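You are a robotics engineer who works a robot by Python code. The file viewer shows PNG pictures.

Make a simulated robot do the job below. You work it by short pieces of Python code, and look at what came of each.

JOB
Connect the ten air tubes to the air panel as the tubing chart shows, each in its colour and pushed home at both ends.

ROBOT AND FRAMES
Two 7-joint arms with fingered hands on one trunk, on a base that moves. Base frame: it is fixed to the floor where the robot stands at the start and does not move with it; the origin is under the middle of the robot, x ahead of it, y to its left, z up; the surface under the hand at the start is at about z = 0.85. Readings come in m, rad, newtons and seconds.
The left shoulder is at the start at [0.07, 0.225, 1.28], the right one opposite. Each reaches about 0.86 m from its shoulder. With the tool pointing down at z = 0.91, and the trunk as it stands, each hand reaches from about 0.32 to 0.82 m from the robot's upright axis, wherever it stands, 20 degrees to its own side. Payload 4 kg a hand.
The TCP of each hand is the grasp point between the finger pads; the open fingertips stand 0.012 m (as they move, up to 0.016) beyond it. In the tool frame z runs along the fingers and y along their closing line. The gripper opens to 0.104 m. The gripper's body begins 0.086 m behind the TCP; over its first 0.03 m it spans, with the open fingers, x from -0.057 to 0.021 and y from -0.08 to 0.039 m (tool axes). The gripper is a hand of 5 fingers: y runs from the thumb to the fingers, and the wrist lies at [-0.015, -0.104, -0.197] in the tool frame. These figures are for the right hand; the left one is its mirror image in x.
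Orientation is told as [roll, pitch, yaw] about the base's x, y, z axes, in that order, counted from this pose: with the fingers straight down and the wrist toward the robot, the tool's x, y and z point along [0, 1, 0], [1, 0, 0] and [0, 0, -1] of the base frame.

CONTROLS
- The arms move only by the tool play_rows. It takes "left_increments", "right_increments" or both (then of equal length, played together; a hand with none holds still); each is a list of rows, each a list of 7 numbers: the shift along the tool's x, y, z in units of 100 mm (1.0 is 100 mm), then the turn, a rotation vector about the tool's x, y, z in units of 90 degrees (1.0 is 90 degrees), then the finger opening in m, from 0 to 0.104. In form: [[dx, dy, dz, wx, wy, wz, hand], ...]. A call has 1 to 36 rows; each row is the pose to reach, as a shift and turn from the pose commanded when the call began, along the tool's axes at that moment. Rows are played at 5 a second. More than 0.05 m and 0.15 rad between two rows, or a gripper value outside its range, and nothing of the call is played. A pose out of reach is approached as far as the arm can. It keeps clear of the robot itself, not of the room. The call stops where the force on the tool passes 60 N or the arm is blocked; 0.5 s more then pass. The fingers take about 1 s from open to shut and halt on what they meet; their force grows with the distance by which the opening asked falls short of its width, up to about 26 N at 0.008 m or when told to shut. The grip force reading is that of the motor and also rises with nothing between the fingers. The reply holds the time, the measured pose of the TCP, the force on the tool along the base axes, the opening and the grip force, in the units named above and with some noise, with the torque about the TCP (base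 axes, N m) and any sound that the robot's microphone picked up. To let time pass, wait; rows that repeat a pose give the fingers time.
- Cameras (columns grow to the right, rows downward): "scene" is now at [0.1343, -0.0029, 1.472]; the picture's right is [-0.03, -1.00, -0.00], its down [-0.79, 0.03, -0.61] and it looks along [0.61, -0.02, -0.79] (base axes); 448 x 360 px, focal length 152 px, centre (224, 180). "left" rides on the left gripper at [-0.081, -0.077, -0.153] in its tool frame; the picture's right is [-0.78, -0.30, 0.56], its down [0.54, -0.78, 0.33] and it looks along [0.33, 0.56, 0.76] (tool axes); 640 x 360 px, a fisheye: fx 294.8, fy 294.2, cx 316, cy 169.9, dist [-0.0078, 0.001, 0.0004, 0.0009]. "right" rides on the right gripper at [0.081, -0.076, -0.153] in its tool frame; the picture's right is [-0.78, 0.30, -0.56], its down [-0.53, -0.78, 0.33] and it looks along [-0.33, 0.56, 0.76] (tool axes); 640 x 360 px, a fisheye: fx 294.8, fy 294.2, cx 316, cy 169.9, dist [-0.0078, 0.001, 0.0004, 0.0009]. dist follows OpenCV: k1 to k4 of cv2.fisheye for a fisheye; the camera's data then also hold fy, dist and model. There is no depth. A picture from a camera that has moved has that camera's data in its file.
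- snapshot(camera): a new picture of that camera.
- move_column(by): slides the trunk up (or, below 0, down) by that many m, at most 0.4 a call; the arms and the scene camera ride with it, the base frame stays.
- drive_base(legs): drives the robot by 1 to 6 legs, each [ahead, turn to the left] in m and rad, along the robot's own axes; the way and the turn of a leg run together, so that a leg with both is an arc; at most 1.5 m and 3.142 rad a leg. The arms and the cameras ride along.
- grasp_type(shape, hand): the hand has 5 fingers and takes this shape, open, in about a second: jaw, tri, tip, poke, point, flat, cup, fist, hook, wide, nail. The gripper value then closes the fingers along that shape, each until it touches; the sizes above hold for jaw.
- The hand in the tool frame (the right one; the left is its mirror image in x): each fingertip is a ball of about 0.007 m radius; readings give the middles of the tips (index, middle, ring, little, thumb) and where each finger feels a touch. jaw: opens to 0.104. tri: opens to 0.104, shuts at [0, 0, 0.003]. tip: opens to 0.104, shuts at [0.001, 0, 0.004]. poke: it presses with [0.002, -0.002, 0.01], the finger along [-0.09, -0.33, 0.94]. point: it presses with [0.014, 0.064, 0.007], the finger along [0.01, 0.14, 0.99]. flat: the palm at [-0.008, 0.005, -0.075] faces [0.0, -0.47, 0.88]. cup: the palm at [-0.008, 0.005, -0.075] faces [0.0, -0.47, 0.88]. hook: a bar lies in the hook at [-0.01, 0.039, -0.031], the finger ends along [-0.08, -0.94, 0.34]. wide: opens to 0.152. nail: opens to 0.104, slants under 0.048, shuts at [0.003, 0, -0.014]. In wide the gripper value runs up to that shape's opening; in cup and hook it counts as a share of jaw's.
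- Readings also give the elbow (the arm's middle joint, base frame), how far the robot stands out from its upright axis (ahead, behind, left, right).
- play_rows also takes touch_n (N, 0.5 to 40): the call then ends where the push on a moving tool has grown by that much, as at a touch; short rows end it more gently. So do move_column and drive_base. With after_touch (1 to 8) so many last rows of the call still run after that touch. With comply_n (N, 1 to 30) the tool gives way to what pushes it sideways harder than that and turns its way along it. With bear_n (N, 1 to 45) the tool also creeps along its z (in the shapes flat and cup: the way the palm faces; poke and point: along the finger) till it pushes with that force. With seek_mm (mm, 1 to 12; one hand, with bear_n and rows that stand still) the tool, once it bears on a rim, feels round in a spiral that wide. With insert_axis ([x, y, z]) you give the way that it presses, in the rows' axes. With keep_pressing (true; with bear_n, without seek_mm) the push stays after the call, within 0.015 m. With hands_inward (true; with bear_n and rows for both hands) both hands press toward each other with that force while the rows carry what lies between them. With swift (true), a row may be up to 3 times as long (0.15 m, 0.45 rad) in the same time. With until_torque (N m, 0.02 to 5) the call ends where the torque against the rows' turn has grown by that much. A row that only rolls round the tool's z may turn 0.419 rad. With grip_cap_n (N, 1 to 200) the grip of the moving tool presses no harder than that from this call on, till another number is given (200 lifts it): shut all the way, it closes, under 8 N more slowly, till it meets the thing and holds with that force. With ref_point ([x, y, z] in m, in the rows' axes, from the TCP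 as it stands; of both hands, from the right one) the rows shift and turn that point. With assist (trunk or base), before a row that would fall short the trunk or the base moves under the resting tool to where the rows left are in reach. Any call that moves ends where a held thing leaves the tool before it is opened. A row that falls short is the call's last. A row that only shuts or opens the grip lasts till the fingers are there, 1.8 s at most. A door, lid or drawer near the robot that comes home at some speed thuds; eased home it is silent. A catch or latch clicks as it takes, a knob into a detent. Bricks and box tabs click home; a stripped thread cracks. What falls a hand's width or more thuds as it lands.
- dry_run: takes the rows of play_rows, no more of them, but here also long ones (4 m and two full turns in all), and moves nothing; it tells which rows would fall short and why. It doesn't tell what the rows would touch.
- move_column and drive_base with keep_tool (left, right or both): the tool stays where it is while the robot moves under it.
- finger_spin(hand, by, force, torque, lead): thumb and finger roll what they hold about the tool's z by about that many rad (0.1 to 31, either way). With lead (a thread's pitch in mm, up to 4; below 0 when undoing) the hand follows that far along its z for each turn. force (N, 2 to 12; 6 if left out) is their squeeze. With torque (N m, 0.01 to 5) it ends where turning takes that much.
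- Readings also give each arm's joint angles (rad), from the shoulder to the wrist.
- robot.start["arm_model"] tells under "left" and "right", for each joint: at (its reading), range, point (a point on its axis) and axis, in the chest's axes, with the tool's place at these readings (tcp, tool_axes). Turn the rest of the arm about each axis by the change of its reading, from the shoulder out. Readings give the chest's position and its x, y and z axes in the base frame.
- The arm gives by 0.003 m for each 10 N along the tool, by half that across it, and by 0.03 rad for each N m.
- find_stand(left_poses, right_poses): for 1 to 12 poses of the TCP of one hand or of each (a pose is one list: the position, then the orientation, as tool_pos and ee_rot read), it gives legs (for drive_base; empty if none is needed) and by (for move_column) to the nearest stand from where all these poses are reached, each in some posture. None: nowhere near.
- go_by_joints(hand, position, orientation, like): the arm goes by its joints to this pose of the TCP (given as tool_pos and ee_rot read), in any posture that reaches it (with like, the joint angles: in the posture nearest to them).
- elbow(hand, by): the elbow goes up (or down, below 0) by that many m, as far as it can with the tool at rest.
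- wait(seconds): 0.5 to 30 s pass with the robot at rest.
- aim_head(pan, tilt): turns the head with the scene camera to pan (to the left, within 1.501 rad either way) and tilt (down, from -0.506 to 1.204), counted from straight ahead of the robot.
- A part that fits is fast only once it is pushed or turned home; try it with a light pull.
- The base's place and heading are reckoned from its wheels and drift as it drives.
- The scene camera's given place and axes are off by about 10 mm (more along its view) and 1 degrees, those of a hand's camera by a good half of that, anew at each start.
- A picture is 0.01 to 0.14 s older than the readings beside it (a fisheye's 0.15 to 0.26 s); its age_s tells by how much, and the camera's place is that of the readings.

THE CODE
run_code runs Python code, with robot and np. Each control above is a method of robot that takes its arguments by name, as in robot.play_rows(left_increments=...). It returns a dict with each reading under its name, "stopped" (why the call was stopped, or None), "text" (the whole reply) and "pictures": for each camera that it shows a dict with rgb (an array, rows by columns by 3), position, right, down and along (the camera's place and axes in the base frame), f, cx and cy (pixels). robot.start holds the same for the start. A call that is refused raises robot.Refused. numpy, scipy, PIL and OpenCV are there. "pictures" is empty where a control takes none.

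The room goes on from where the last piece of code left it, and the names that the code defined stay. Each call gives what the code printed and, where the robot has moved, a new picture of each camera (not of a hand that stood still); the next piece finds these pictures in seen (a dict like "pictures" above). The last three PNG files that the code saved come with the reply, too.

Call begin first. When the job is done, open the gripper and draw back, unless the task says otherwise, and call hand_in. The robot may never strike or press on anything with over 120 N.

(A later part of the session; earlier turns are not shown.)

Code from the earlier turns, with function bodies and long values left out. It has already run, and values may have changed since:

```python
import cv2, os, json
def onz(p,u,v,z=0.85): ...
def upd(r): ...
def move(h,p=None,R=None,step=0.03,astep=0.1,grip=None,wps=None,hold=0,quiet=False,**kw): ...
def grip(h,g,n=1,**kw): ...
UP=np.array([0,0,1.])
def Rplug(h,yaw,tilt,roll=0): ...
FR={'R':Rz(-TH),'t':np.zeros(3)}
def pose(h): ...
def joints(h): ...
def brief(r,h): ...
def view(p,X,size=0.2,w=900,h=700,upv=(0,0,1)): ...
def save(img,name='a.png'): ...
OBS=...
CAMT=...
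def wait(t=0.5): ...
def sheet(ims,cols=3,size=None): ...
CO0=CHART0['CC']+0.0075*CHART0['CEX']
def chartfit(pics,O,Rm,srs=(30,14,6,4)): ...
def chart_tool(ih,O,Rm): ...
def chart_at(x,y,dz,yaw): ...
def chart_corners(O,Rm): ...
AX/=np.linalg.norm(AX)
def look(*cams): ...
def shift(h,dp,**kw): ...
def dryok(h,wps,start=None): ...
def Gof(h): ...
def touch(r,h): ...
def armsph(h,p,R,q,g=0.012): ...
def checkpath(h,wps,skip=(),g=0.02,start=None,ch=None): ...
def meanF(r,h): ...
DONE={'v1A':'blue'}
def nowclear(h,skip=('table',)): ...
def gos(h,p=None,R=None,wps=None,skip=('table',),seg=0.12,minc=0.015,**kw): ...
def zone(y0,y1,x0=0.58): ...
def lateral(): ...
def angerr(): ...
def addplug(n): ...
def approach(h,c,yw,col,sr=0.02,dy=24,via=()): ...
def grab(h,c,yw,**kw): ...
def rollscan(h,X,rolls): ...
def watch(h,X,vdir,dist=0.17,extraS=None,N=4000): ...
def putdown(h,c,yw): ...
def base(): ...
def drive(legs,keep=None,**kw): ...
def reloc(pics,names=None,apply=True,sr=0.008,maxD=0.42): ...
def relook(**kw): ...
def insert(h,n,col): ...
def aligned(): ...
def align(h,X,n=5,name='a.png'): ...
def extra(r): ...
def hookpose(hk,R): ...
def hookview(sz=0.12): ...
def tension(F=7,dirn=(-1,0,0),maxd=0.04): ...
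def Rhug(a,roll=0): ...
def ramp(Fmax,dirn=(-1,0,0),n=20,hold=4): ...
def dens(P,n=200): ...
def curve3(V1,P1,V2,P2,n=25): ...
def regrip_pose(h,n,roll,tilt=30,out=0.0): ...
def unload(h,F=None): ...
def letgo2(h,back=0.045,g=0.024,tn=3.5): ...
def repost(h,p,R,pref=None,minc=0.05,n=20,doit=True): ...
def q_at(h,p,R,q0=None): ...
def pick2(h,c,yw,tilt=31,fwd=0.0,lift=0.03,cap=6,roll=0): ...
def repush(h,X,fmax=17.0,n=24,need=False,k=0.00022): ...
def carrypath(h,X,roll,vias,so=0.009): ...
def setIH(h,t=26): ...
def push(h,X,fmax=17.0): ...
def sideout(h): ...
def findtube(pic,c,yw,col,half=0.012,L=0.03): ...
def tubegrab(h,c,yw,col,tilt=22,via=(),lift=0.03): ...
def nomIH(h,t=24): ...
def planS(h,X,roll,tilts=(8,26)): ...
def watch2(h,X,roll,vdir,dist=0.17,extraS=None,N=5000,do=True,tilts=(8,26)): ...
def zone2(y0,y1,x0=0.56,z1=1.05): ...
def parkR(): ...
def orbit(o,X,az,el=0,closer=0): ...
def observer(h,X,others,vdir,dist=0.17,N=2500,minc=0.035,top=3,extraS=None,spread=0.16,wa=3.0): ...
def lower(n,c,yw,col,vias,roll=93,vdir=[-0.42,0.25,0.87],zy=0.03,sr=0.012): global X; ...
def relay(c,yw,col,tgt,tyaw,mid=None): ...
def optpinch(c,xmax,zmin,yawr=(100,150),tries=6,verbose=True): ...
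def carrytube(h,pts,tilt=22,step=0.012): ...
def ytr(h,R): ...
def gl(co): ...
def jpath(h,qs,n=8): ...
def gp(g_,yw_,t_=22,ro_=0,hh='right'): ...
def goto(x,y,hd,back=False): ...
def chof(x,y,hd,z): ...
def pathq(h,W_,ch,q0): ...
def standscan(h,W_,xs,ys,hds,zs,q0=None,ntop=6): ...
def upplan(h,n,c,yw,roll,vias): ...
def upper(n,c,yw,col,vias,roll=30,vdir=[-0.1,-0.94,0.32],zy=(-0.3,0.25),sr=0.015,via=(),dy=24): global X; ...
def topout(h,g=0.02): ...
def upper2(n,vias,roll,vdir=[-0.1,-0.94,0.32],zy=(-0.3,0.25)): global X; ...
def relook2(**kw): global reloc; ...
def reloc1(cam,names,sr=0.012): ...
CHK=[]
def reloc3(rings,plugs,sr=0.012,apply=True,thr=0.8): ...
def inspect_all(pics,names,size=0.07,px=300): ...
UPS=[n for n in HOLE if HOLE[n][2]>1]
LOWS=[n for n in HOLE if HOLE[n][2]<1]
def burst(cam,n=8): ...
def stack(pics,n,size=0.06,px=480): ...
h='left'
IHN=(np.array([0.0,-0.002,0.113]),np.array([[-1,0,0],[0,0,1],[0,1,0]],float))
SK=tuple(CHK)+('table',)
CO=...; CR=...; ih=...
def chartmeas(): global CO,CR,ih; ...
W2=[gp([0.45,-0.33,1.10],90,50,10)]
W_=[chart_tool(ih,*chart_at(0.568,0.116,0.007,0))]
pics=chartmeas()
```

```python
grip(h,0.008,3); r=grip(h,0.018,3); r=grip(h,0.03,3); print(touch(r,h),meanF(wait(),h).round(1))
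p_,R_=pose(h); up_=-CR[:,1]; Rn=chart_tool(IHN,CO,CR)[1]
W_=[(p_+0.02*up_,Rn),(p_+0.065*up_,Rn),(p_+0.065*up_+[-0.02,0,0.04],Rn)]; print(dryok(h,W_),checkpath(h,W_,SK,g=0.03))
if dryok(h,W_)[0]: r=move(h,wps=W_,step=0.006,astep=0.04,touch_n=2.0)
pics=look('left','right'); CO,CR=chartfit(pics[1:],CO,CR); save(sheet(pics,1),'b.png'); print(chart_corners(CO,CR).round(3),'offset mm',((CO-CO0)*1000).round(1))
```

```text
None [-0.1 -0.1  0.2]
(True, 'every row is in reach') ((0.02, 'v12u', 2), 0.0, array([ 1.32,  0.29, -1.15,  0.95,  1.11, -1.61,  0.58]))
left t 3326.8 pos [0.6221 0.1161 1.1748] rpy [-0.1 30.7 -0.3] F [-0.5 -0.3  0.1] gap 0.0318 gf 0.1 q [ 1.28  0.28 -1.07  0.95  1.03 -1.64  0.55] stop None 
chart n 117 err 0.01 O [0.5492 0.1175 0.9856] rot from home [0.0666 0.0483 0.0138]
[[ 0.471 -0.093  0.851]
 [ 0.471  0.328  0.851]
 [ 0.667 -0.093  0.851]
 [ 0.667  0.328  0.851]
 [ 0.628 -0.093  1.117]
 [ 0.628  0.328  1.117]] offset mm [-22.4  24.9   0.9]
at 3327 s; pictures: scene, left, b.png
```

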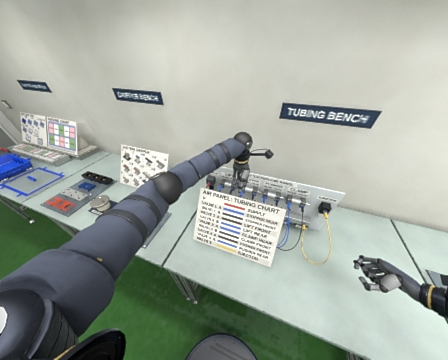

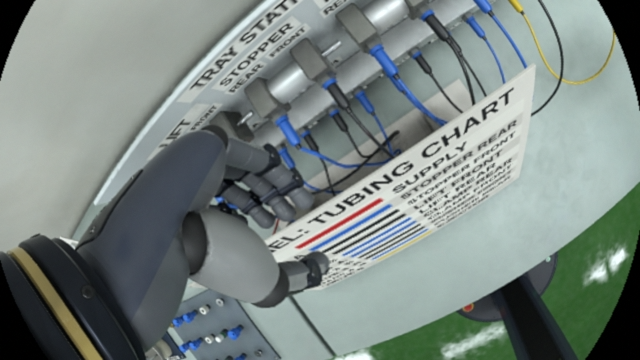

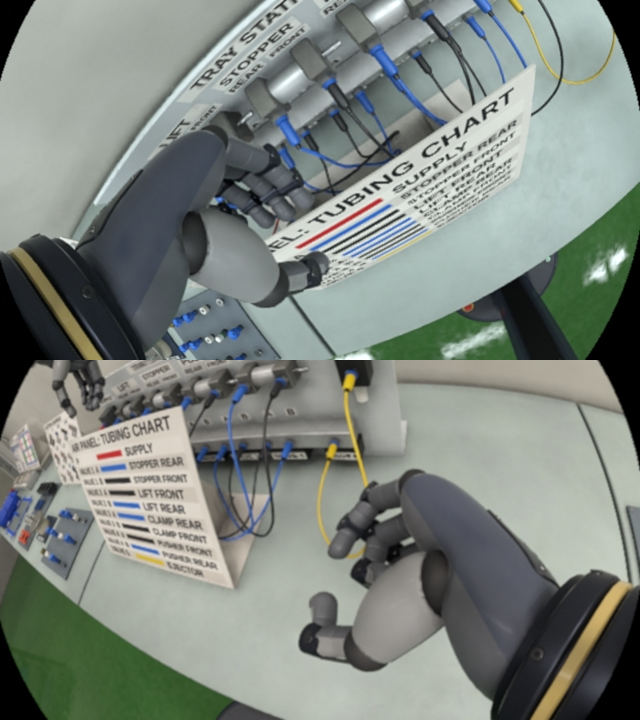

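```python
for k_ in list(CHK): OBS.pop(k_,None)
CHK=[]
for i_ in range(18):
    z0=0.85+0.015*i_; OBS['chartb%d'%i_]=([0.468+np.tan(np.radians(30))*(z0-0.85),-0.095,z0],[0.64,0.33,z0+0.015]); CHK.append('chartb%d'%i_)
gos('right',wps=[gp([0.40,-0.48,1.22],85,40,10)],seg=0.3)
r=drive([[0.06,0]]) if False else None
INS2=[]; W_=[(np.array([0.64,0.17,1.19]),Rplug('left',-40,20,30))]; print(dryok(h,W_),checkpath(h,W_)); gos(h,wps=W_,seg=0.3)
for y_ in (0.31,0.25,0.19,0.13,0.07,0.01,-0.05):
    W_=[(np.array([0.675,y_,1.165]),Rplug('left',-15,30,30))]; ok,t=dryok('left',W_); cp=checkpath('left',W_); print(y_,ok,cp)
    if ok and cp[0][0]>0.02: gos('left',wps=W_,seg=0.3); INS2.append(look('left'))
save(sheet(inspect_all(INS2,UPS),5),'a.png'); save(sheet(inspect_all(INS2,LOWS),5),'b.png')
```

```text
(True, 'every row is in reach') ((0.05, 'chartb17', 2), 0.0, array([ 1.17,  0.6 , -1.01,  1.34,  1.04, -1.5 ,  1.66]))
0.31 True ((0.049, 'chartb17', 9), 0.0, array([ 0.98,  0.74, -0.8 ,  1.3 ,  0.84, -1.36,  1.96]))
0.25 True ((0.044, 'chartb17', 9), 0.0, array([ 0.97,  0.63, -0.79,  1.36,  0.75, -1.44,  2.06]))
0.19 True ((0.045, 'chartb17', 9), 0.0, array([ 0.98,  0.53, -0.82,  1.37,  0.68, -1.49,  2.15]))
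0.13 True ((0.044, 'chartb17', 9), 0.0, array([ 1.01,  0.41, -0.87,  1.36,  0.62, -1.53,  2.24]))
0.07 True ((0.044, 'chartb17', 9), 0.0, array([ 1.02,  0.28, -0.9 ,  1.3 ,  0.56, -1.56,  2.31]))
0.01 True ((0.045, 'chartb17', 9), 0.0, array([ 1.06,  0.14, -0.93,  1.21,  0.51, -1.57,  2.36]))
-0.05 True ((0.045, 'chartb17', 9), 0.0, array([ 1.11, -0.  , -0.98,  1.07,  0.49, -1.54,  2.42]))
Traceback (most recent call last):
  File "code379", line 11, in <module>
    save(sheet(inspect_all(INS2,UPS),5),'a.png'); save(sheet(inspect_all(INS2,LOWS),5),'b.png')
               ~~~~~~~~~~~^^^^^^^^^^
  File "code361", line 23, in inspect_all
    im=view(best[1],X_-0.008*AX,size,px,px,upv=AX)['rgb'].copy(); cv2.putText(im,n+' '+DONE[n],(4,px-8),0,0.6,(255,0,255),2); ims.append(im)
            ~~~~^^^
TypeError: 'NoneType' object is not subscriptable
at 3345 s; pictures: scene, right, left
```

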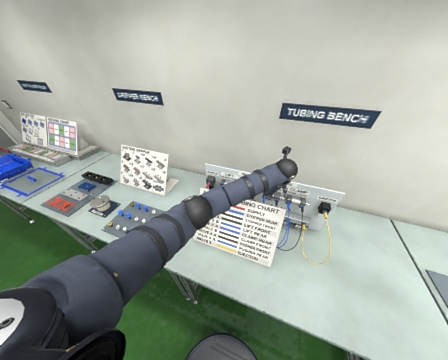

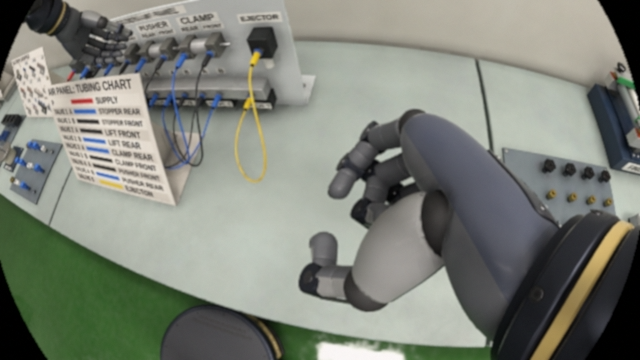

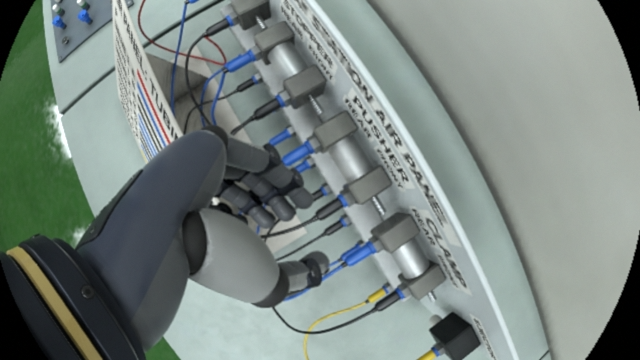

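```python
gos('left',wps=[(np.array([0.62,0.15,1.24]),Rplug('left',-40,30,25))],seg=0.3)
W_=[gp([0.645,-0.33,1.16],60,25,10)]; print(dryok('right',W_),checkpath('right',W_)); gos('right',wps=W_,seg=0.3); INS2.append(look('right'))
save(sheet(inspect_all(INS2,UPS),5),'a.png'); save(sheet(inspect_all(INS2,LOWS),5),'b.png'); save(sheet([INS2[0],INS2[1],INS2[3],INS2[5]],2),'c.png')
```

```text
(True, 'every row is in reach') ((0.076, 'panel', 3), 0.0, array([ 0.9 ,  0.83, -0.84,  1.41,  0.92, -1.1 ,  1.13]))
at 3351 s; pictures: scene, right, left, a.png, b.png, c.png
```

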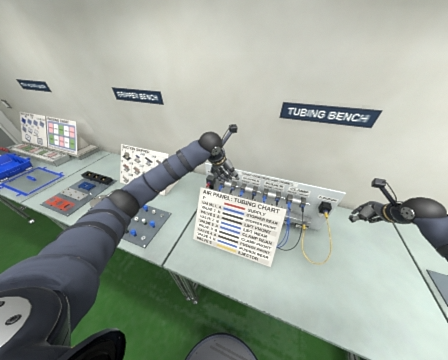

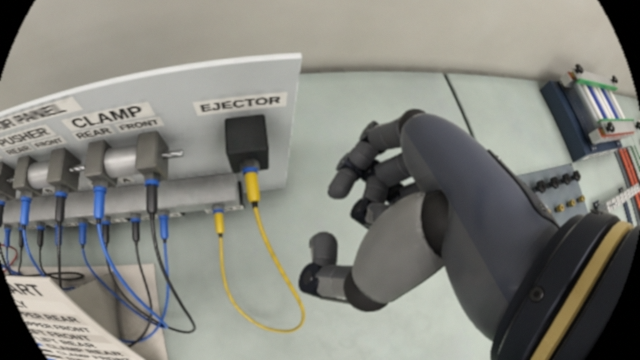

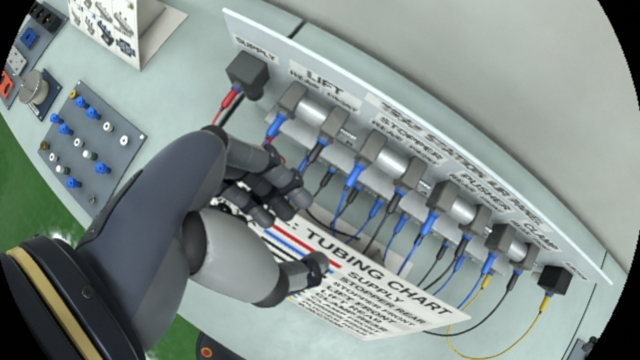

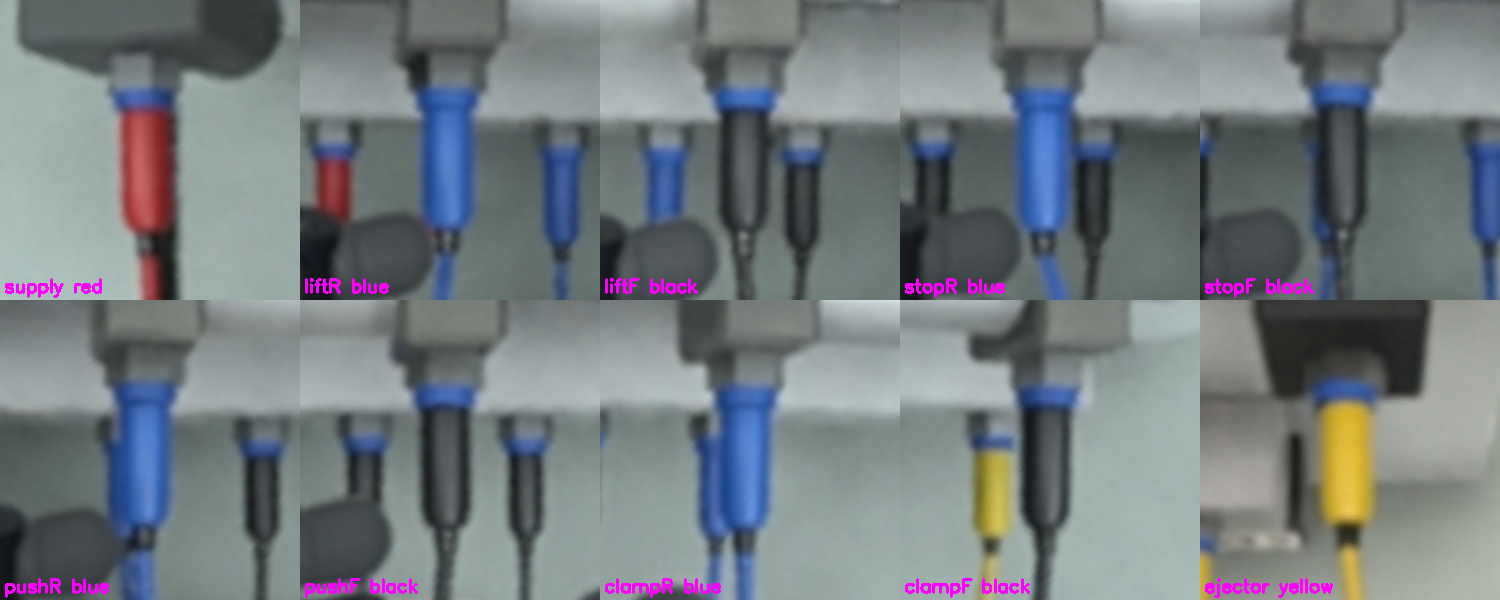

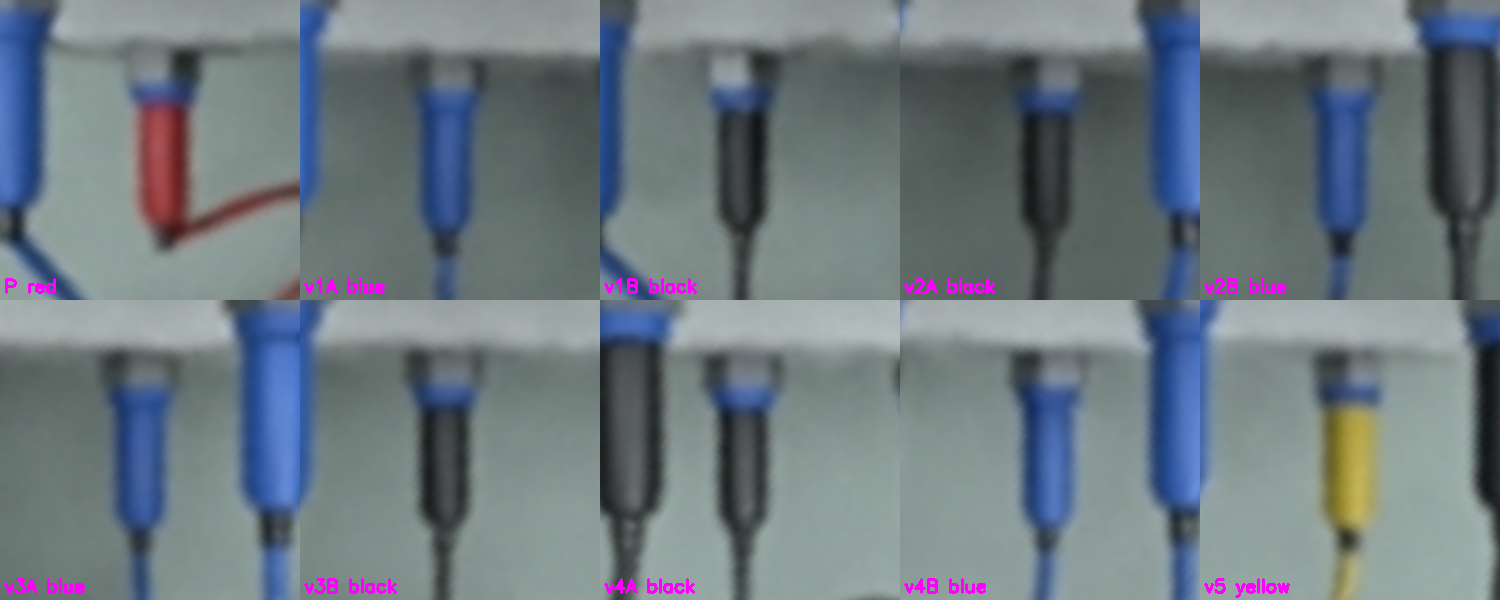

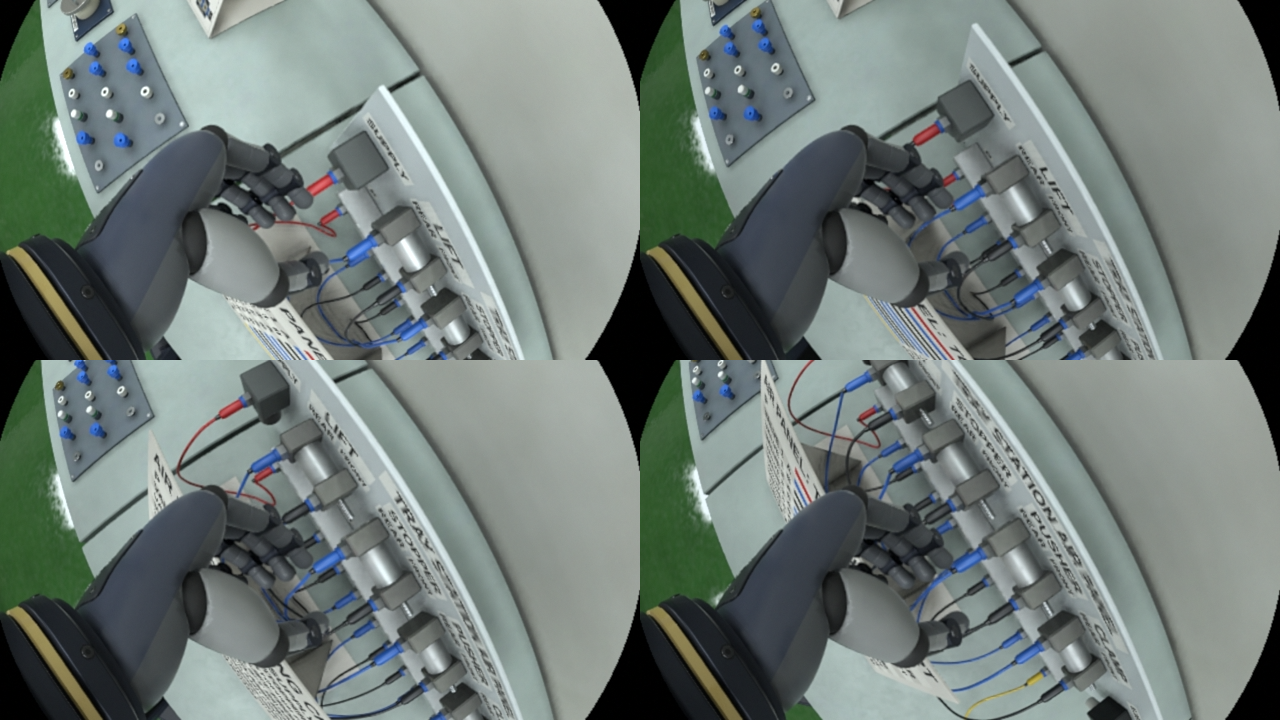

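```python
gos('right',wps=[gp([0.42,-0.45,1.22],85,35,10)],seg=0.3)
SRr=[armsph('right',*pose('right'),joints('right'))]; T_=np.array([0.66,0.28,0.90])
ob=observer('left',T_,SRr,[-0.1,0.75,0.65],0.22,N=12000,top=5,minc=0.04,spread=0.2,wa=2.0)
for o in ob: print(o[0].round(3),ytr('left',o[1]),(o[0]+o[1]@CAMT['left'][0]).round(3),o[2].round(2),checkpath('left',[(np.array([0.55,0.42,1.22]),o[1]),o[:2]]))
save(sheet([view(p_,[0.66,0.27,0.90],0.2,500,500,upv=AX)['rgb'] for p_ in (INS2[0],INS2[3],INS2[4],INS2[5])],2),'a.png')
```

```text
obs 1.69 [0.5366 0.4357 0.9051] [-0.25  0.68  0.69] 0.266 [ 0.61  0.76 -0.76  0.85  1.04 -1.05  1.45] 0.04
obs 1.69 [0.5841 0.441  0.9139] [-0.19  0.58  0.79] 0.254 [ 0.68  0.71 -0.79  0.77  0.97 -0.86  1.2 ] 0.055
obs 1.72 [0.5655 0.438  0.9095] [-0.26  0.59  0.76] 0.258 [ 0.65  0.74 -0.78  0.77  1.12 -0.86  1.  ] 0.05
[0.537 0.436 0.905] [-9. 10. 35.] [0.593 0.46  1.084] [ 0.61  0.76 -0.76  0.85  1.04 -1.05  1.45] ((0.04, 'table', 2), 0.0, array([ 0.69,  0.81, -0.96,  0.85,  1.18, -0.98,  1.49]))
[0.584 0.441 0.914] [-27.  18.  25.] [0.612 0.429 1.101] [ 0.68  0.71 -0.79  0.77  0.97 -0.86  1.2 ] ((0.055, 'grp', 3), 0.0, array([ 0.72,  0.74, -0.92,  0.77,  1.05, -0.83,  1.23]))
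[0.566 0.438 0.909] [-34.  19.  28.] [0.594 0.433 1.097] [ 0.65  0.74 -0.78  0.77  1.12 -0.86  1.  ] ((0.05, 'table', 2), 0.0, array([ 0.69,  0.76, -0.89,  0.77,  1.19, -0.82,  1.02]))
[0.571 0.435 0.916] [-20.  17.  27.] [0.604 0.433 1.103] [ 0.63  0.75 -0.78  0.88  0.93 -0.92  1.4 ] ((0.053, 'rl', 14), 0.0, array([ 0.69,  0.78, -0.93,  0.88,  1.02, -0.88,  1.44]))
[0.543 0.414 0.945] [-9. 10. 44.] [0.606 0.464 1.116] [ 0.66  0.78 -0.73  0.86  1.2  -1.18  1.36] ((0.044, 'rl', 14), 0.0, array([ 0.74,  0.83, -0.94,  0.86,  1.35, -1.11,  1.38]))
at 3353 s; pictures: scene, right, a.png
```

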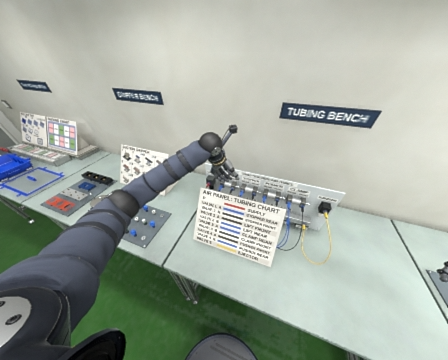

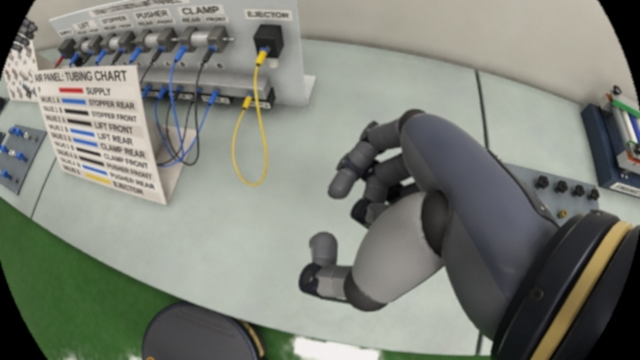

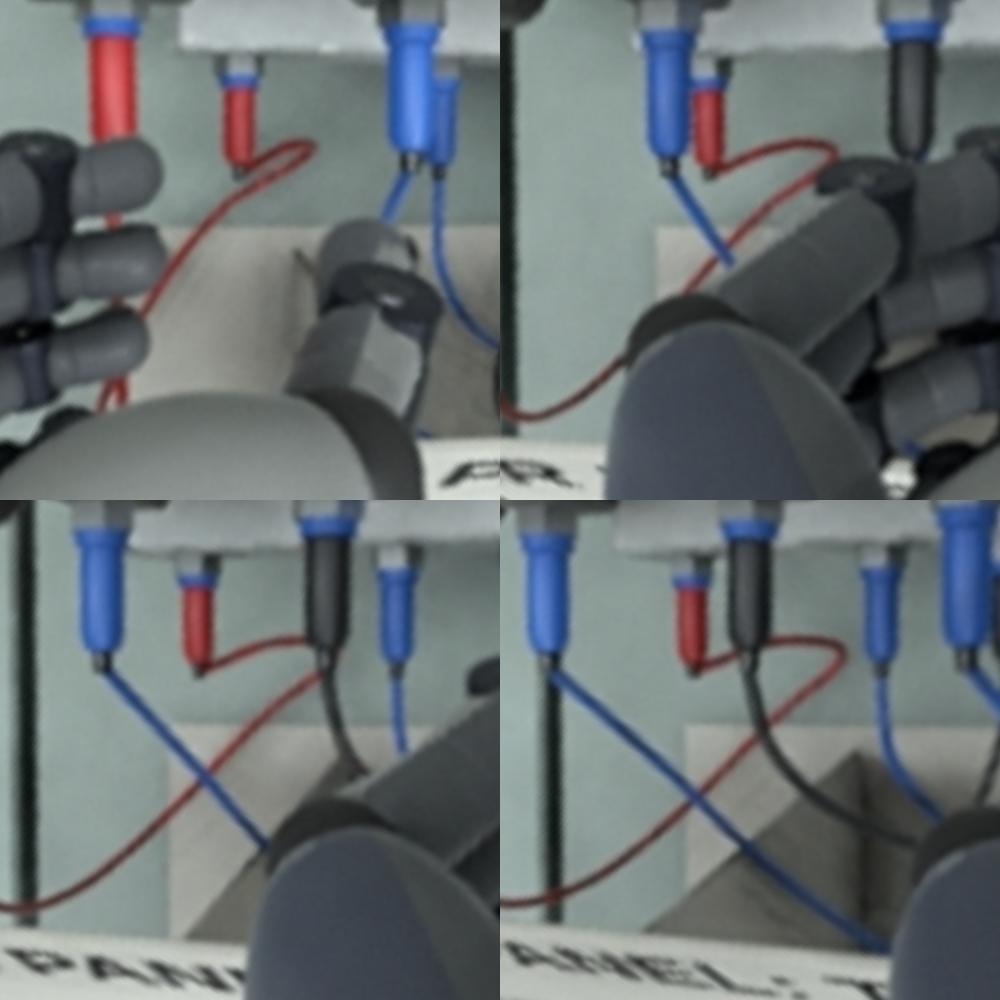

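```python
o=ob[4]; W_=[(np.array([0.56,0.43,1.22]),o[1]),(o[0]+[0,0.01,0.03],o[1])]; print(dryok(h,W_),checkpath(h,W_,g=0.03)); gos(h,wps=W_,seg=0.3)
PL1=look('left'); 
W_=[(o[0]+[-0.0,0.05,-0.02],Rplug('left',-25,20,62))]; print(dryok(h,W_),checkpath(h,W_,g=0.03))
if dryok(h,W_)[0] and checkpath(h,W_,g=0.03)[0][0]>0.025: gos(h,wps=W_,seg=0.3)
PL2=look('left')
V1=view(PL1,[0.64,0.29,0.95],0.28,700,700); V2=view(PL2,[0.64,0.29,0.95],0.28,700,700); save(np.hstack([V1['rgb'],V2['rgb']]),'a.png')
```

```text
(True, 'every row is in reach') ((0.051, 'rl', 14), 0.0, array([ 0.76,  0.89, -0.94,  0.93,  1.36, -1.16,  1.41]))
(False, 'left hand would fall short: row 2, 3 (row 2: the arm is stretched; short by 0.009 m and 0.052 rad; the last pose is in reach with the trunk moved by -0.15 m; with assist the robot looks for a place from which the rows are in reach)') ((0.017, 'grp', 3), 0.0704, array([ 0.7 ,  0.71, -0.5 ,  0.48,  1.39, -1.36,  0.8 ]))
at 3359 s; pictures: scene, left, a.png
```

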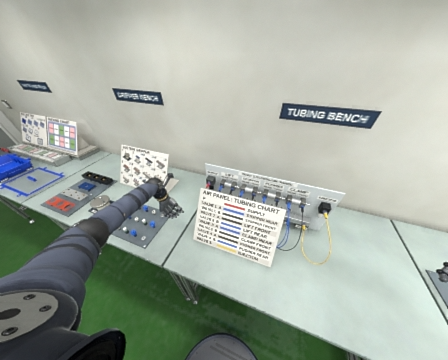

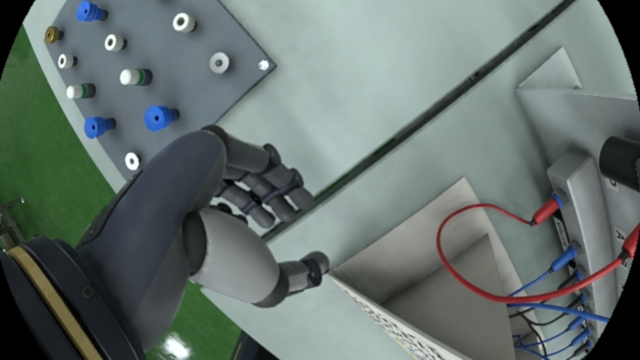

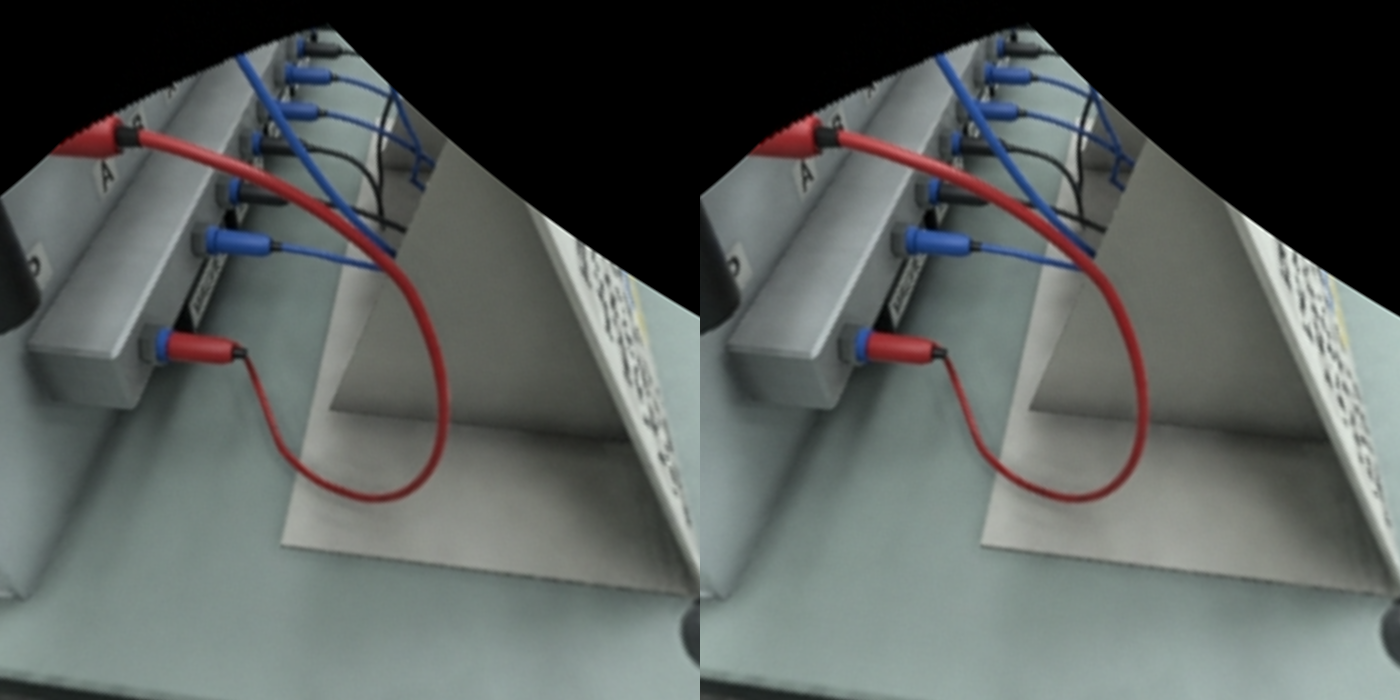

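```python
W_=[(np.array([0.50,0.45,1.20]),pose(h)[1]),(np.array([0.36,0.36,1.25]),Rplug('left',-70,20,20))]; print(dryok(h,W_),checkpath(h,W_,g=0.03)); gos(h,wps=W_,seg=0.3)
gos('right',wps=[gp([0.36,-0.36,1.25],85,30,10)],seg=0.3)
r=upd(robot.grasp_type(shape='jaw',hand='right')); grip('right',0.104,6); r=grip('left',0.104,6); brief(r,'left'); brief(r,'right')
print(nowclear('left'),nowclear('right'))
sp=robot.start['pictures']['scene']; print(sp['position'],sp['along'],FR)
upd(robot.aim_head(pan=0.0,tilt=0.91)); pics=look('scene','left','right')
CO,CR=chartfit(pics[1:],CO,CR); print('offset mm',((CO-CO0)*1000).round(1))
save(np.hstack([cv2.resize(sp['rgb'],None,fx=1.8,fy=1.8,interpolation=cv2.INTER_CUBIC),cv2.resize(pics[0]['rgb'],None,fx=1.8,fy=1.8,interpolation=cv2.INTER_CUBIC)]),'a.png')
```

```text
(True, 'every row is in reach') ((0.055, 'rl', 14), 0.0, array([ 0.66,  1.88, -0.77,  2.2 ,  1.69, -0.93,  0.95]))
left t 3370.8 pos [0.3608 0.3606 1.2507] rpy [-20.1  20.   19.7] F [ 0.2 -0.  -0.3] gap 0.1026 gf 0.0 q [ 0.56  1.92 -0.7   2.19  1.74 -0.89  0.92] stop None 
right t 3370.8 pos [ 0.3614 -0.354   1.2364] rpy [29.9 10.2 -4.9] F [0.3 0.4 0.5] gap 0.0971 gf 0.0 q [ 0.35  2.01 -0.72  2.23  2.05 -0.44  0.44] stop None 
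(0.205, 'rl', 2) (0.222, 'yl2', 2)
[ 0.1343 -0.0029  1.472 ] [ 0.6103 -0.021  -0.7919] {'R': array([[ 0.9793,  0.2026,  0.    ],
       [-0.2026,  0.9793,  0.    ],
       [ 0.    ,  0.    ,  1.    ]]), 't': array([-0.0521, -0.023 ,  0.    ])}
chart n 234 err 0.35 O [0.5504 0.1151 0.9849] rot from home [-0.1206 -0.0295 -0.1632]
offset mm [-21.3  22.6   0.1]
at 3373 s; pictures: scene, right, left, a.png
```

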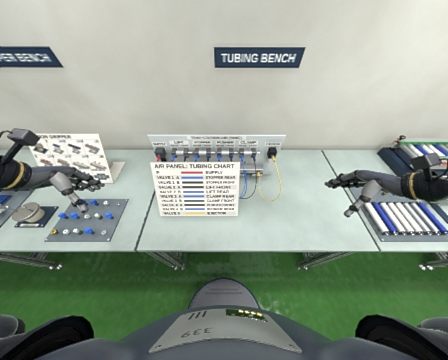

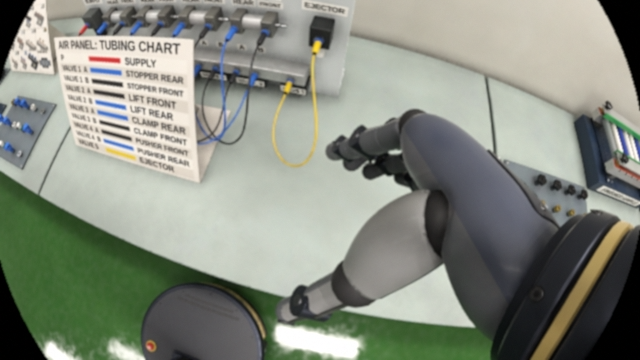

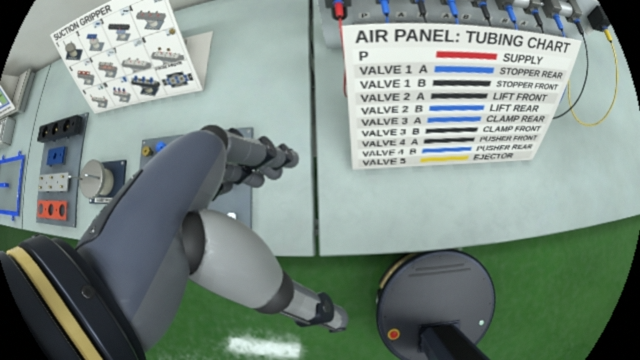

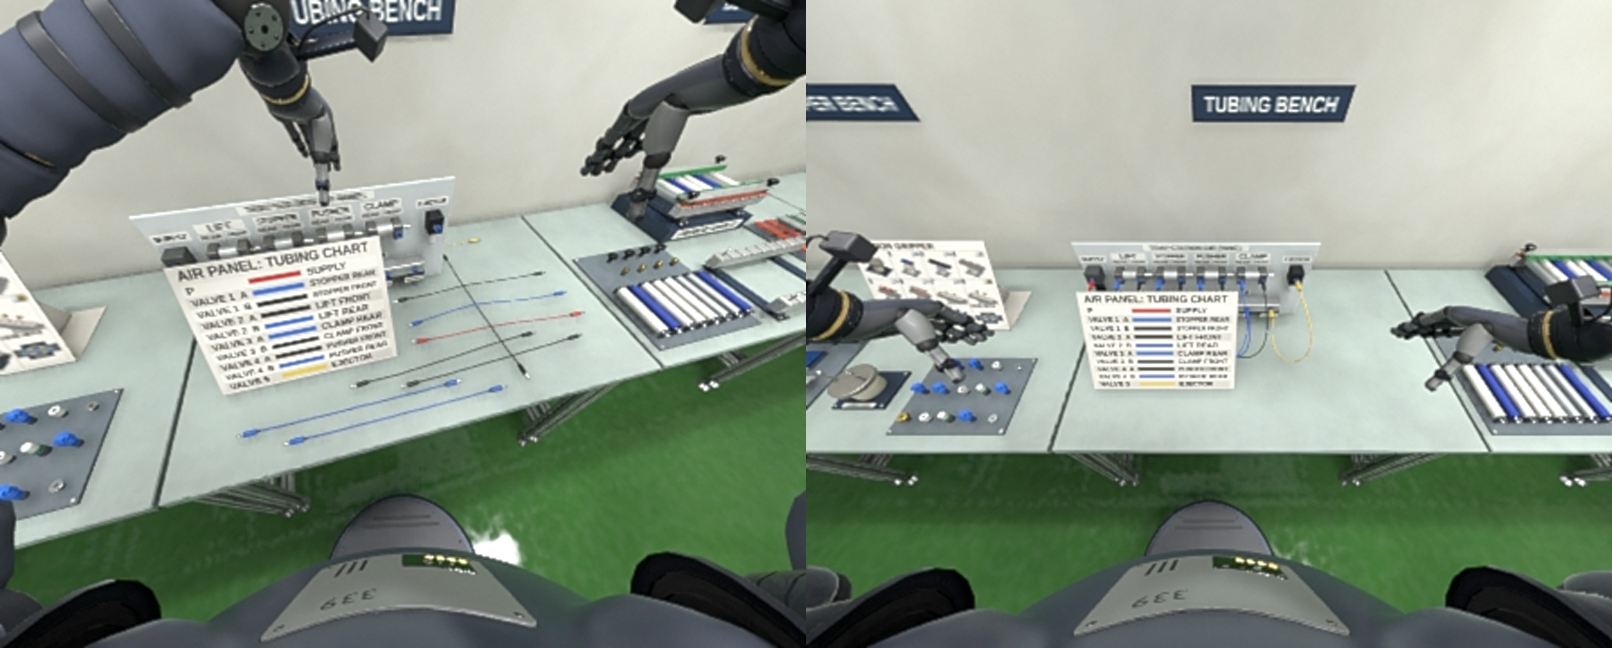

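```python
def chk(p_,pts):
    P_=[onz(p_,u/1.8,v/1.8,0.85) for u,v in pts]; ey=(P_[0]-P_[1])/np.linalg.norm(P_[0]-P_[1]); ex=np.cross(ey,UP)
    print('bench width',np.linalg.norm(P_[0]-P_[1]).round(3),[(round(float((q_-P_[0])@ex),3),round(float((q_-P_[0])@ey),3)) for q_ in P_[2:]])
sp2=dict(sp); sp2.setdefault('cam','scene')
for k_ in ('position','right','down','along'): sp2[k_]=np.array(sp2[k_])
chk(sp2,[(157,507),(664,367),(222,394),(396,356)])
chk(pics[0],[(1051-806,451),(1493-806,453),(1093-806,388),(1234-806,388)])
r=wait(); print(r['stopped'],extra(r),len(DONE),DONE)
```

```text
bench width 1.176 [(0.211, -0.088), (0.207, -0.518)]
bench width 1.175 [(0.18, -0.064), (0.182, -0.497)]
None  20 {'v1A': 'blue', 'stopR': 'blue', 'v1B': 'black', 'v2A': 'black', 'v2B': 'blue', 'liftR': 'blue', 'liftF': 'black', 'stopF': 'black', 'v3A': 'blue', 'v3B': 'black', 'v4A': 'black', 'v4B': 'blue', 'v5': 'yellow', 'ejector': 'yellow', 'pushF': 'black', 'pushR': 'blue', 'clampF': 'black', 'clampR': 'blue', 'P': 'red', 'supply': 'red'}
at 3375 s; pictures: scene
```

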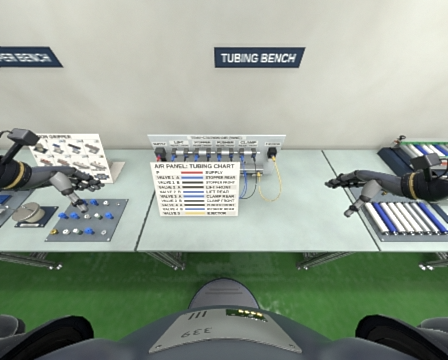

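Request:
hand_in()

```text
Handed in.
```

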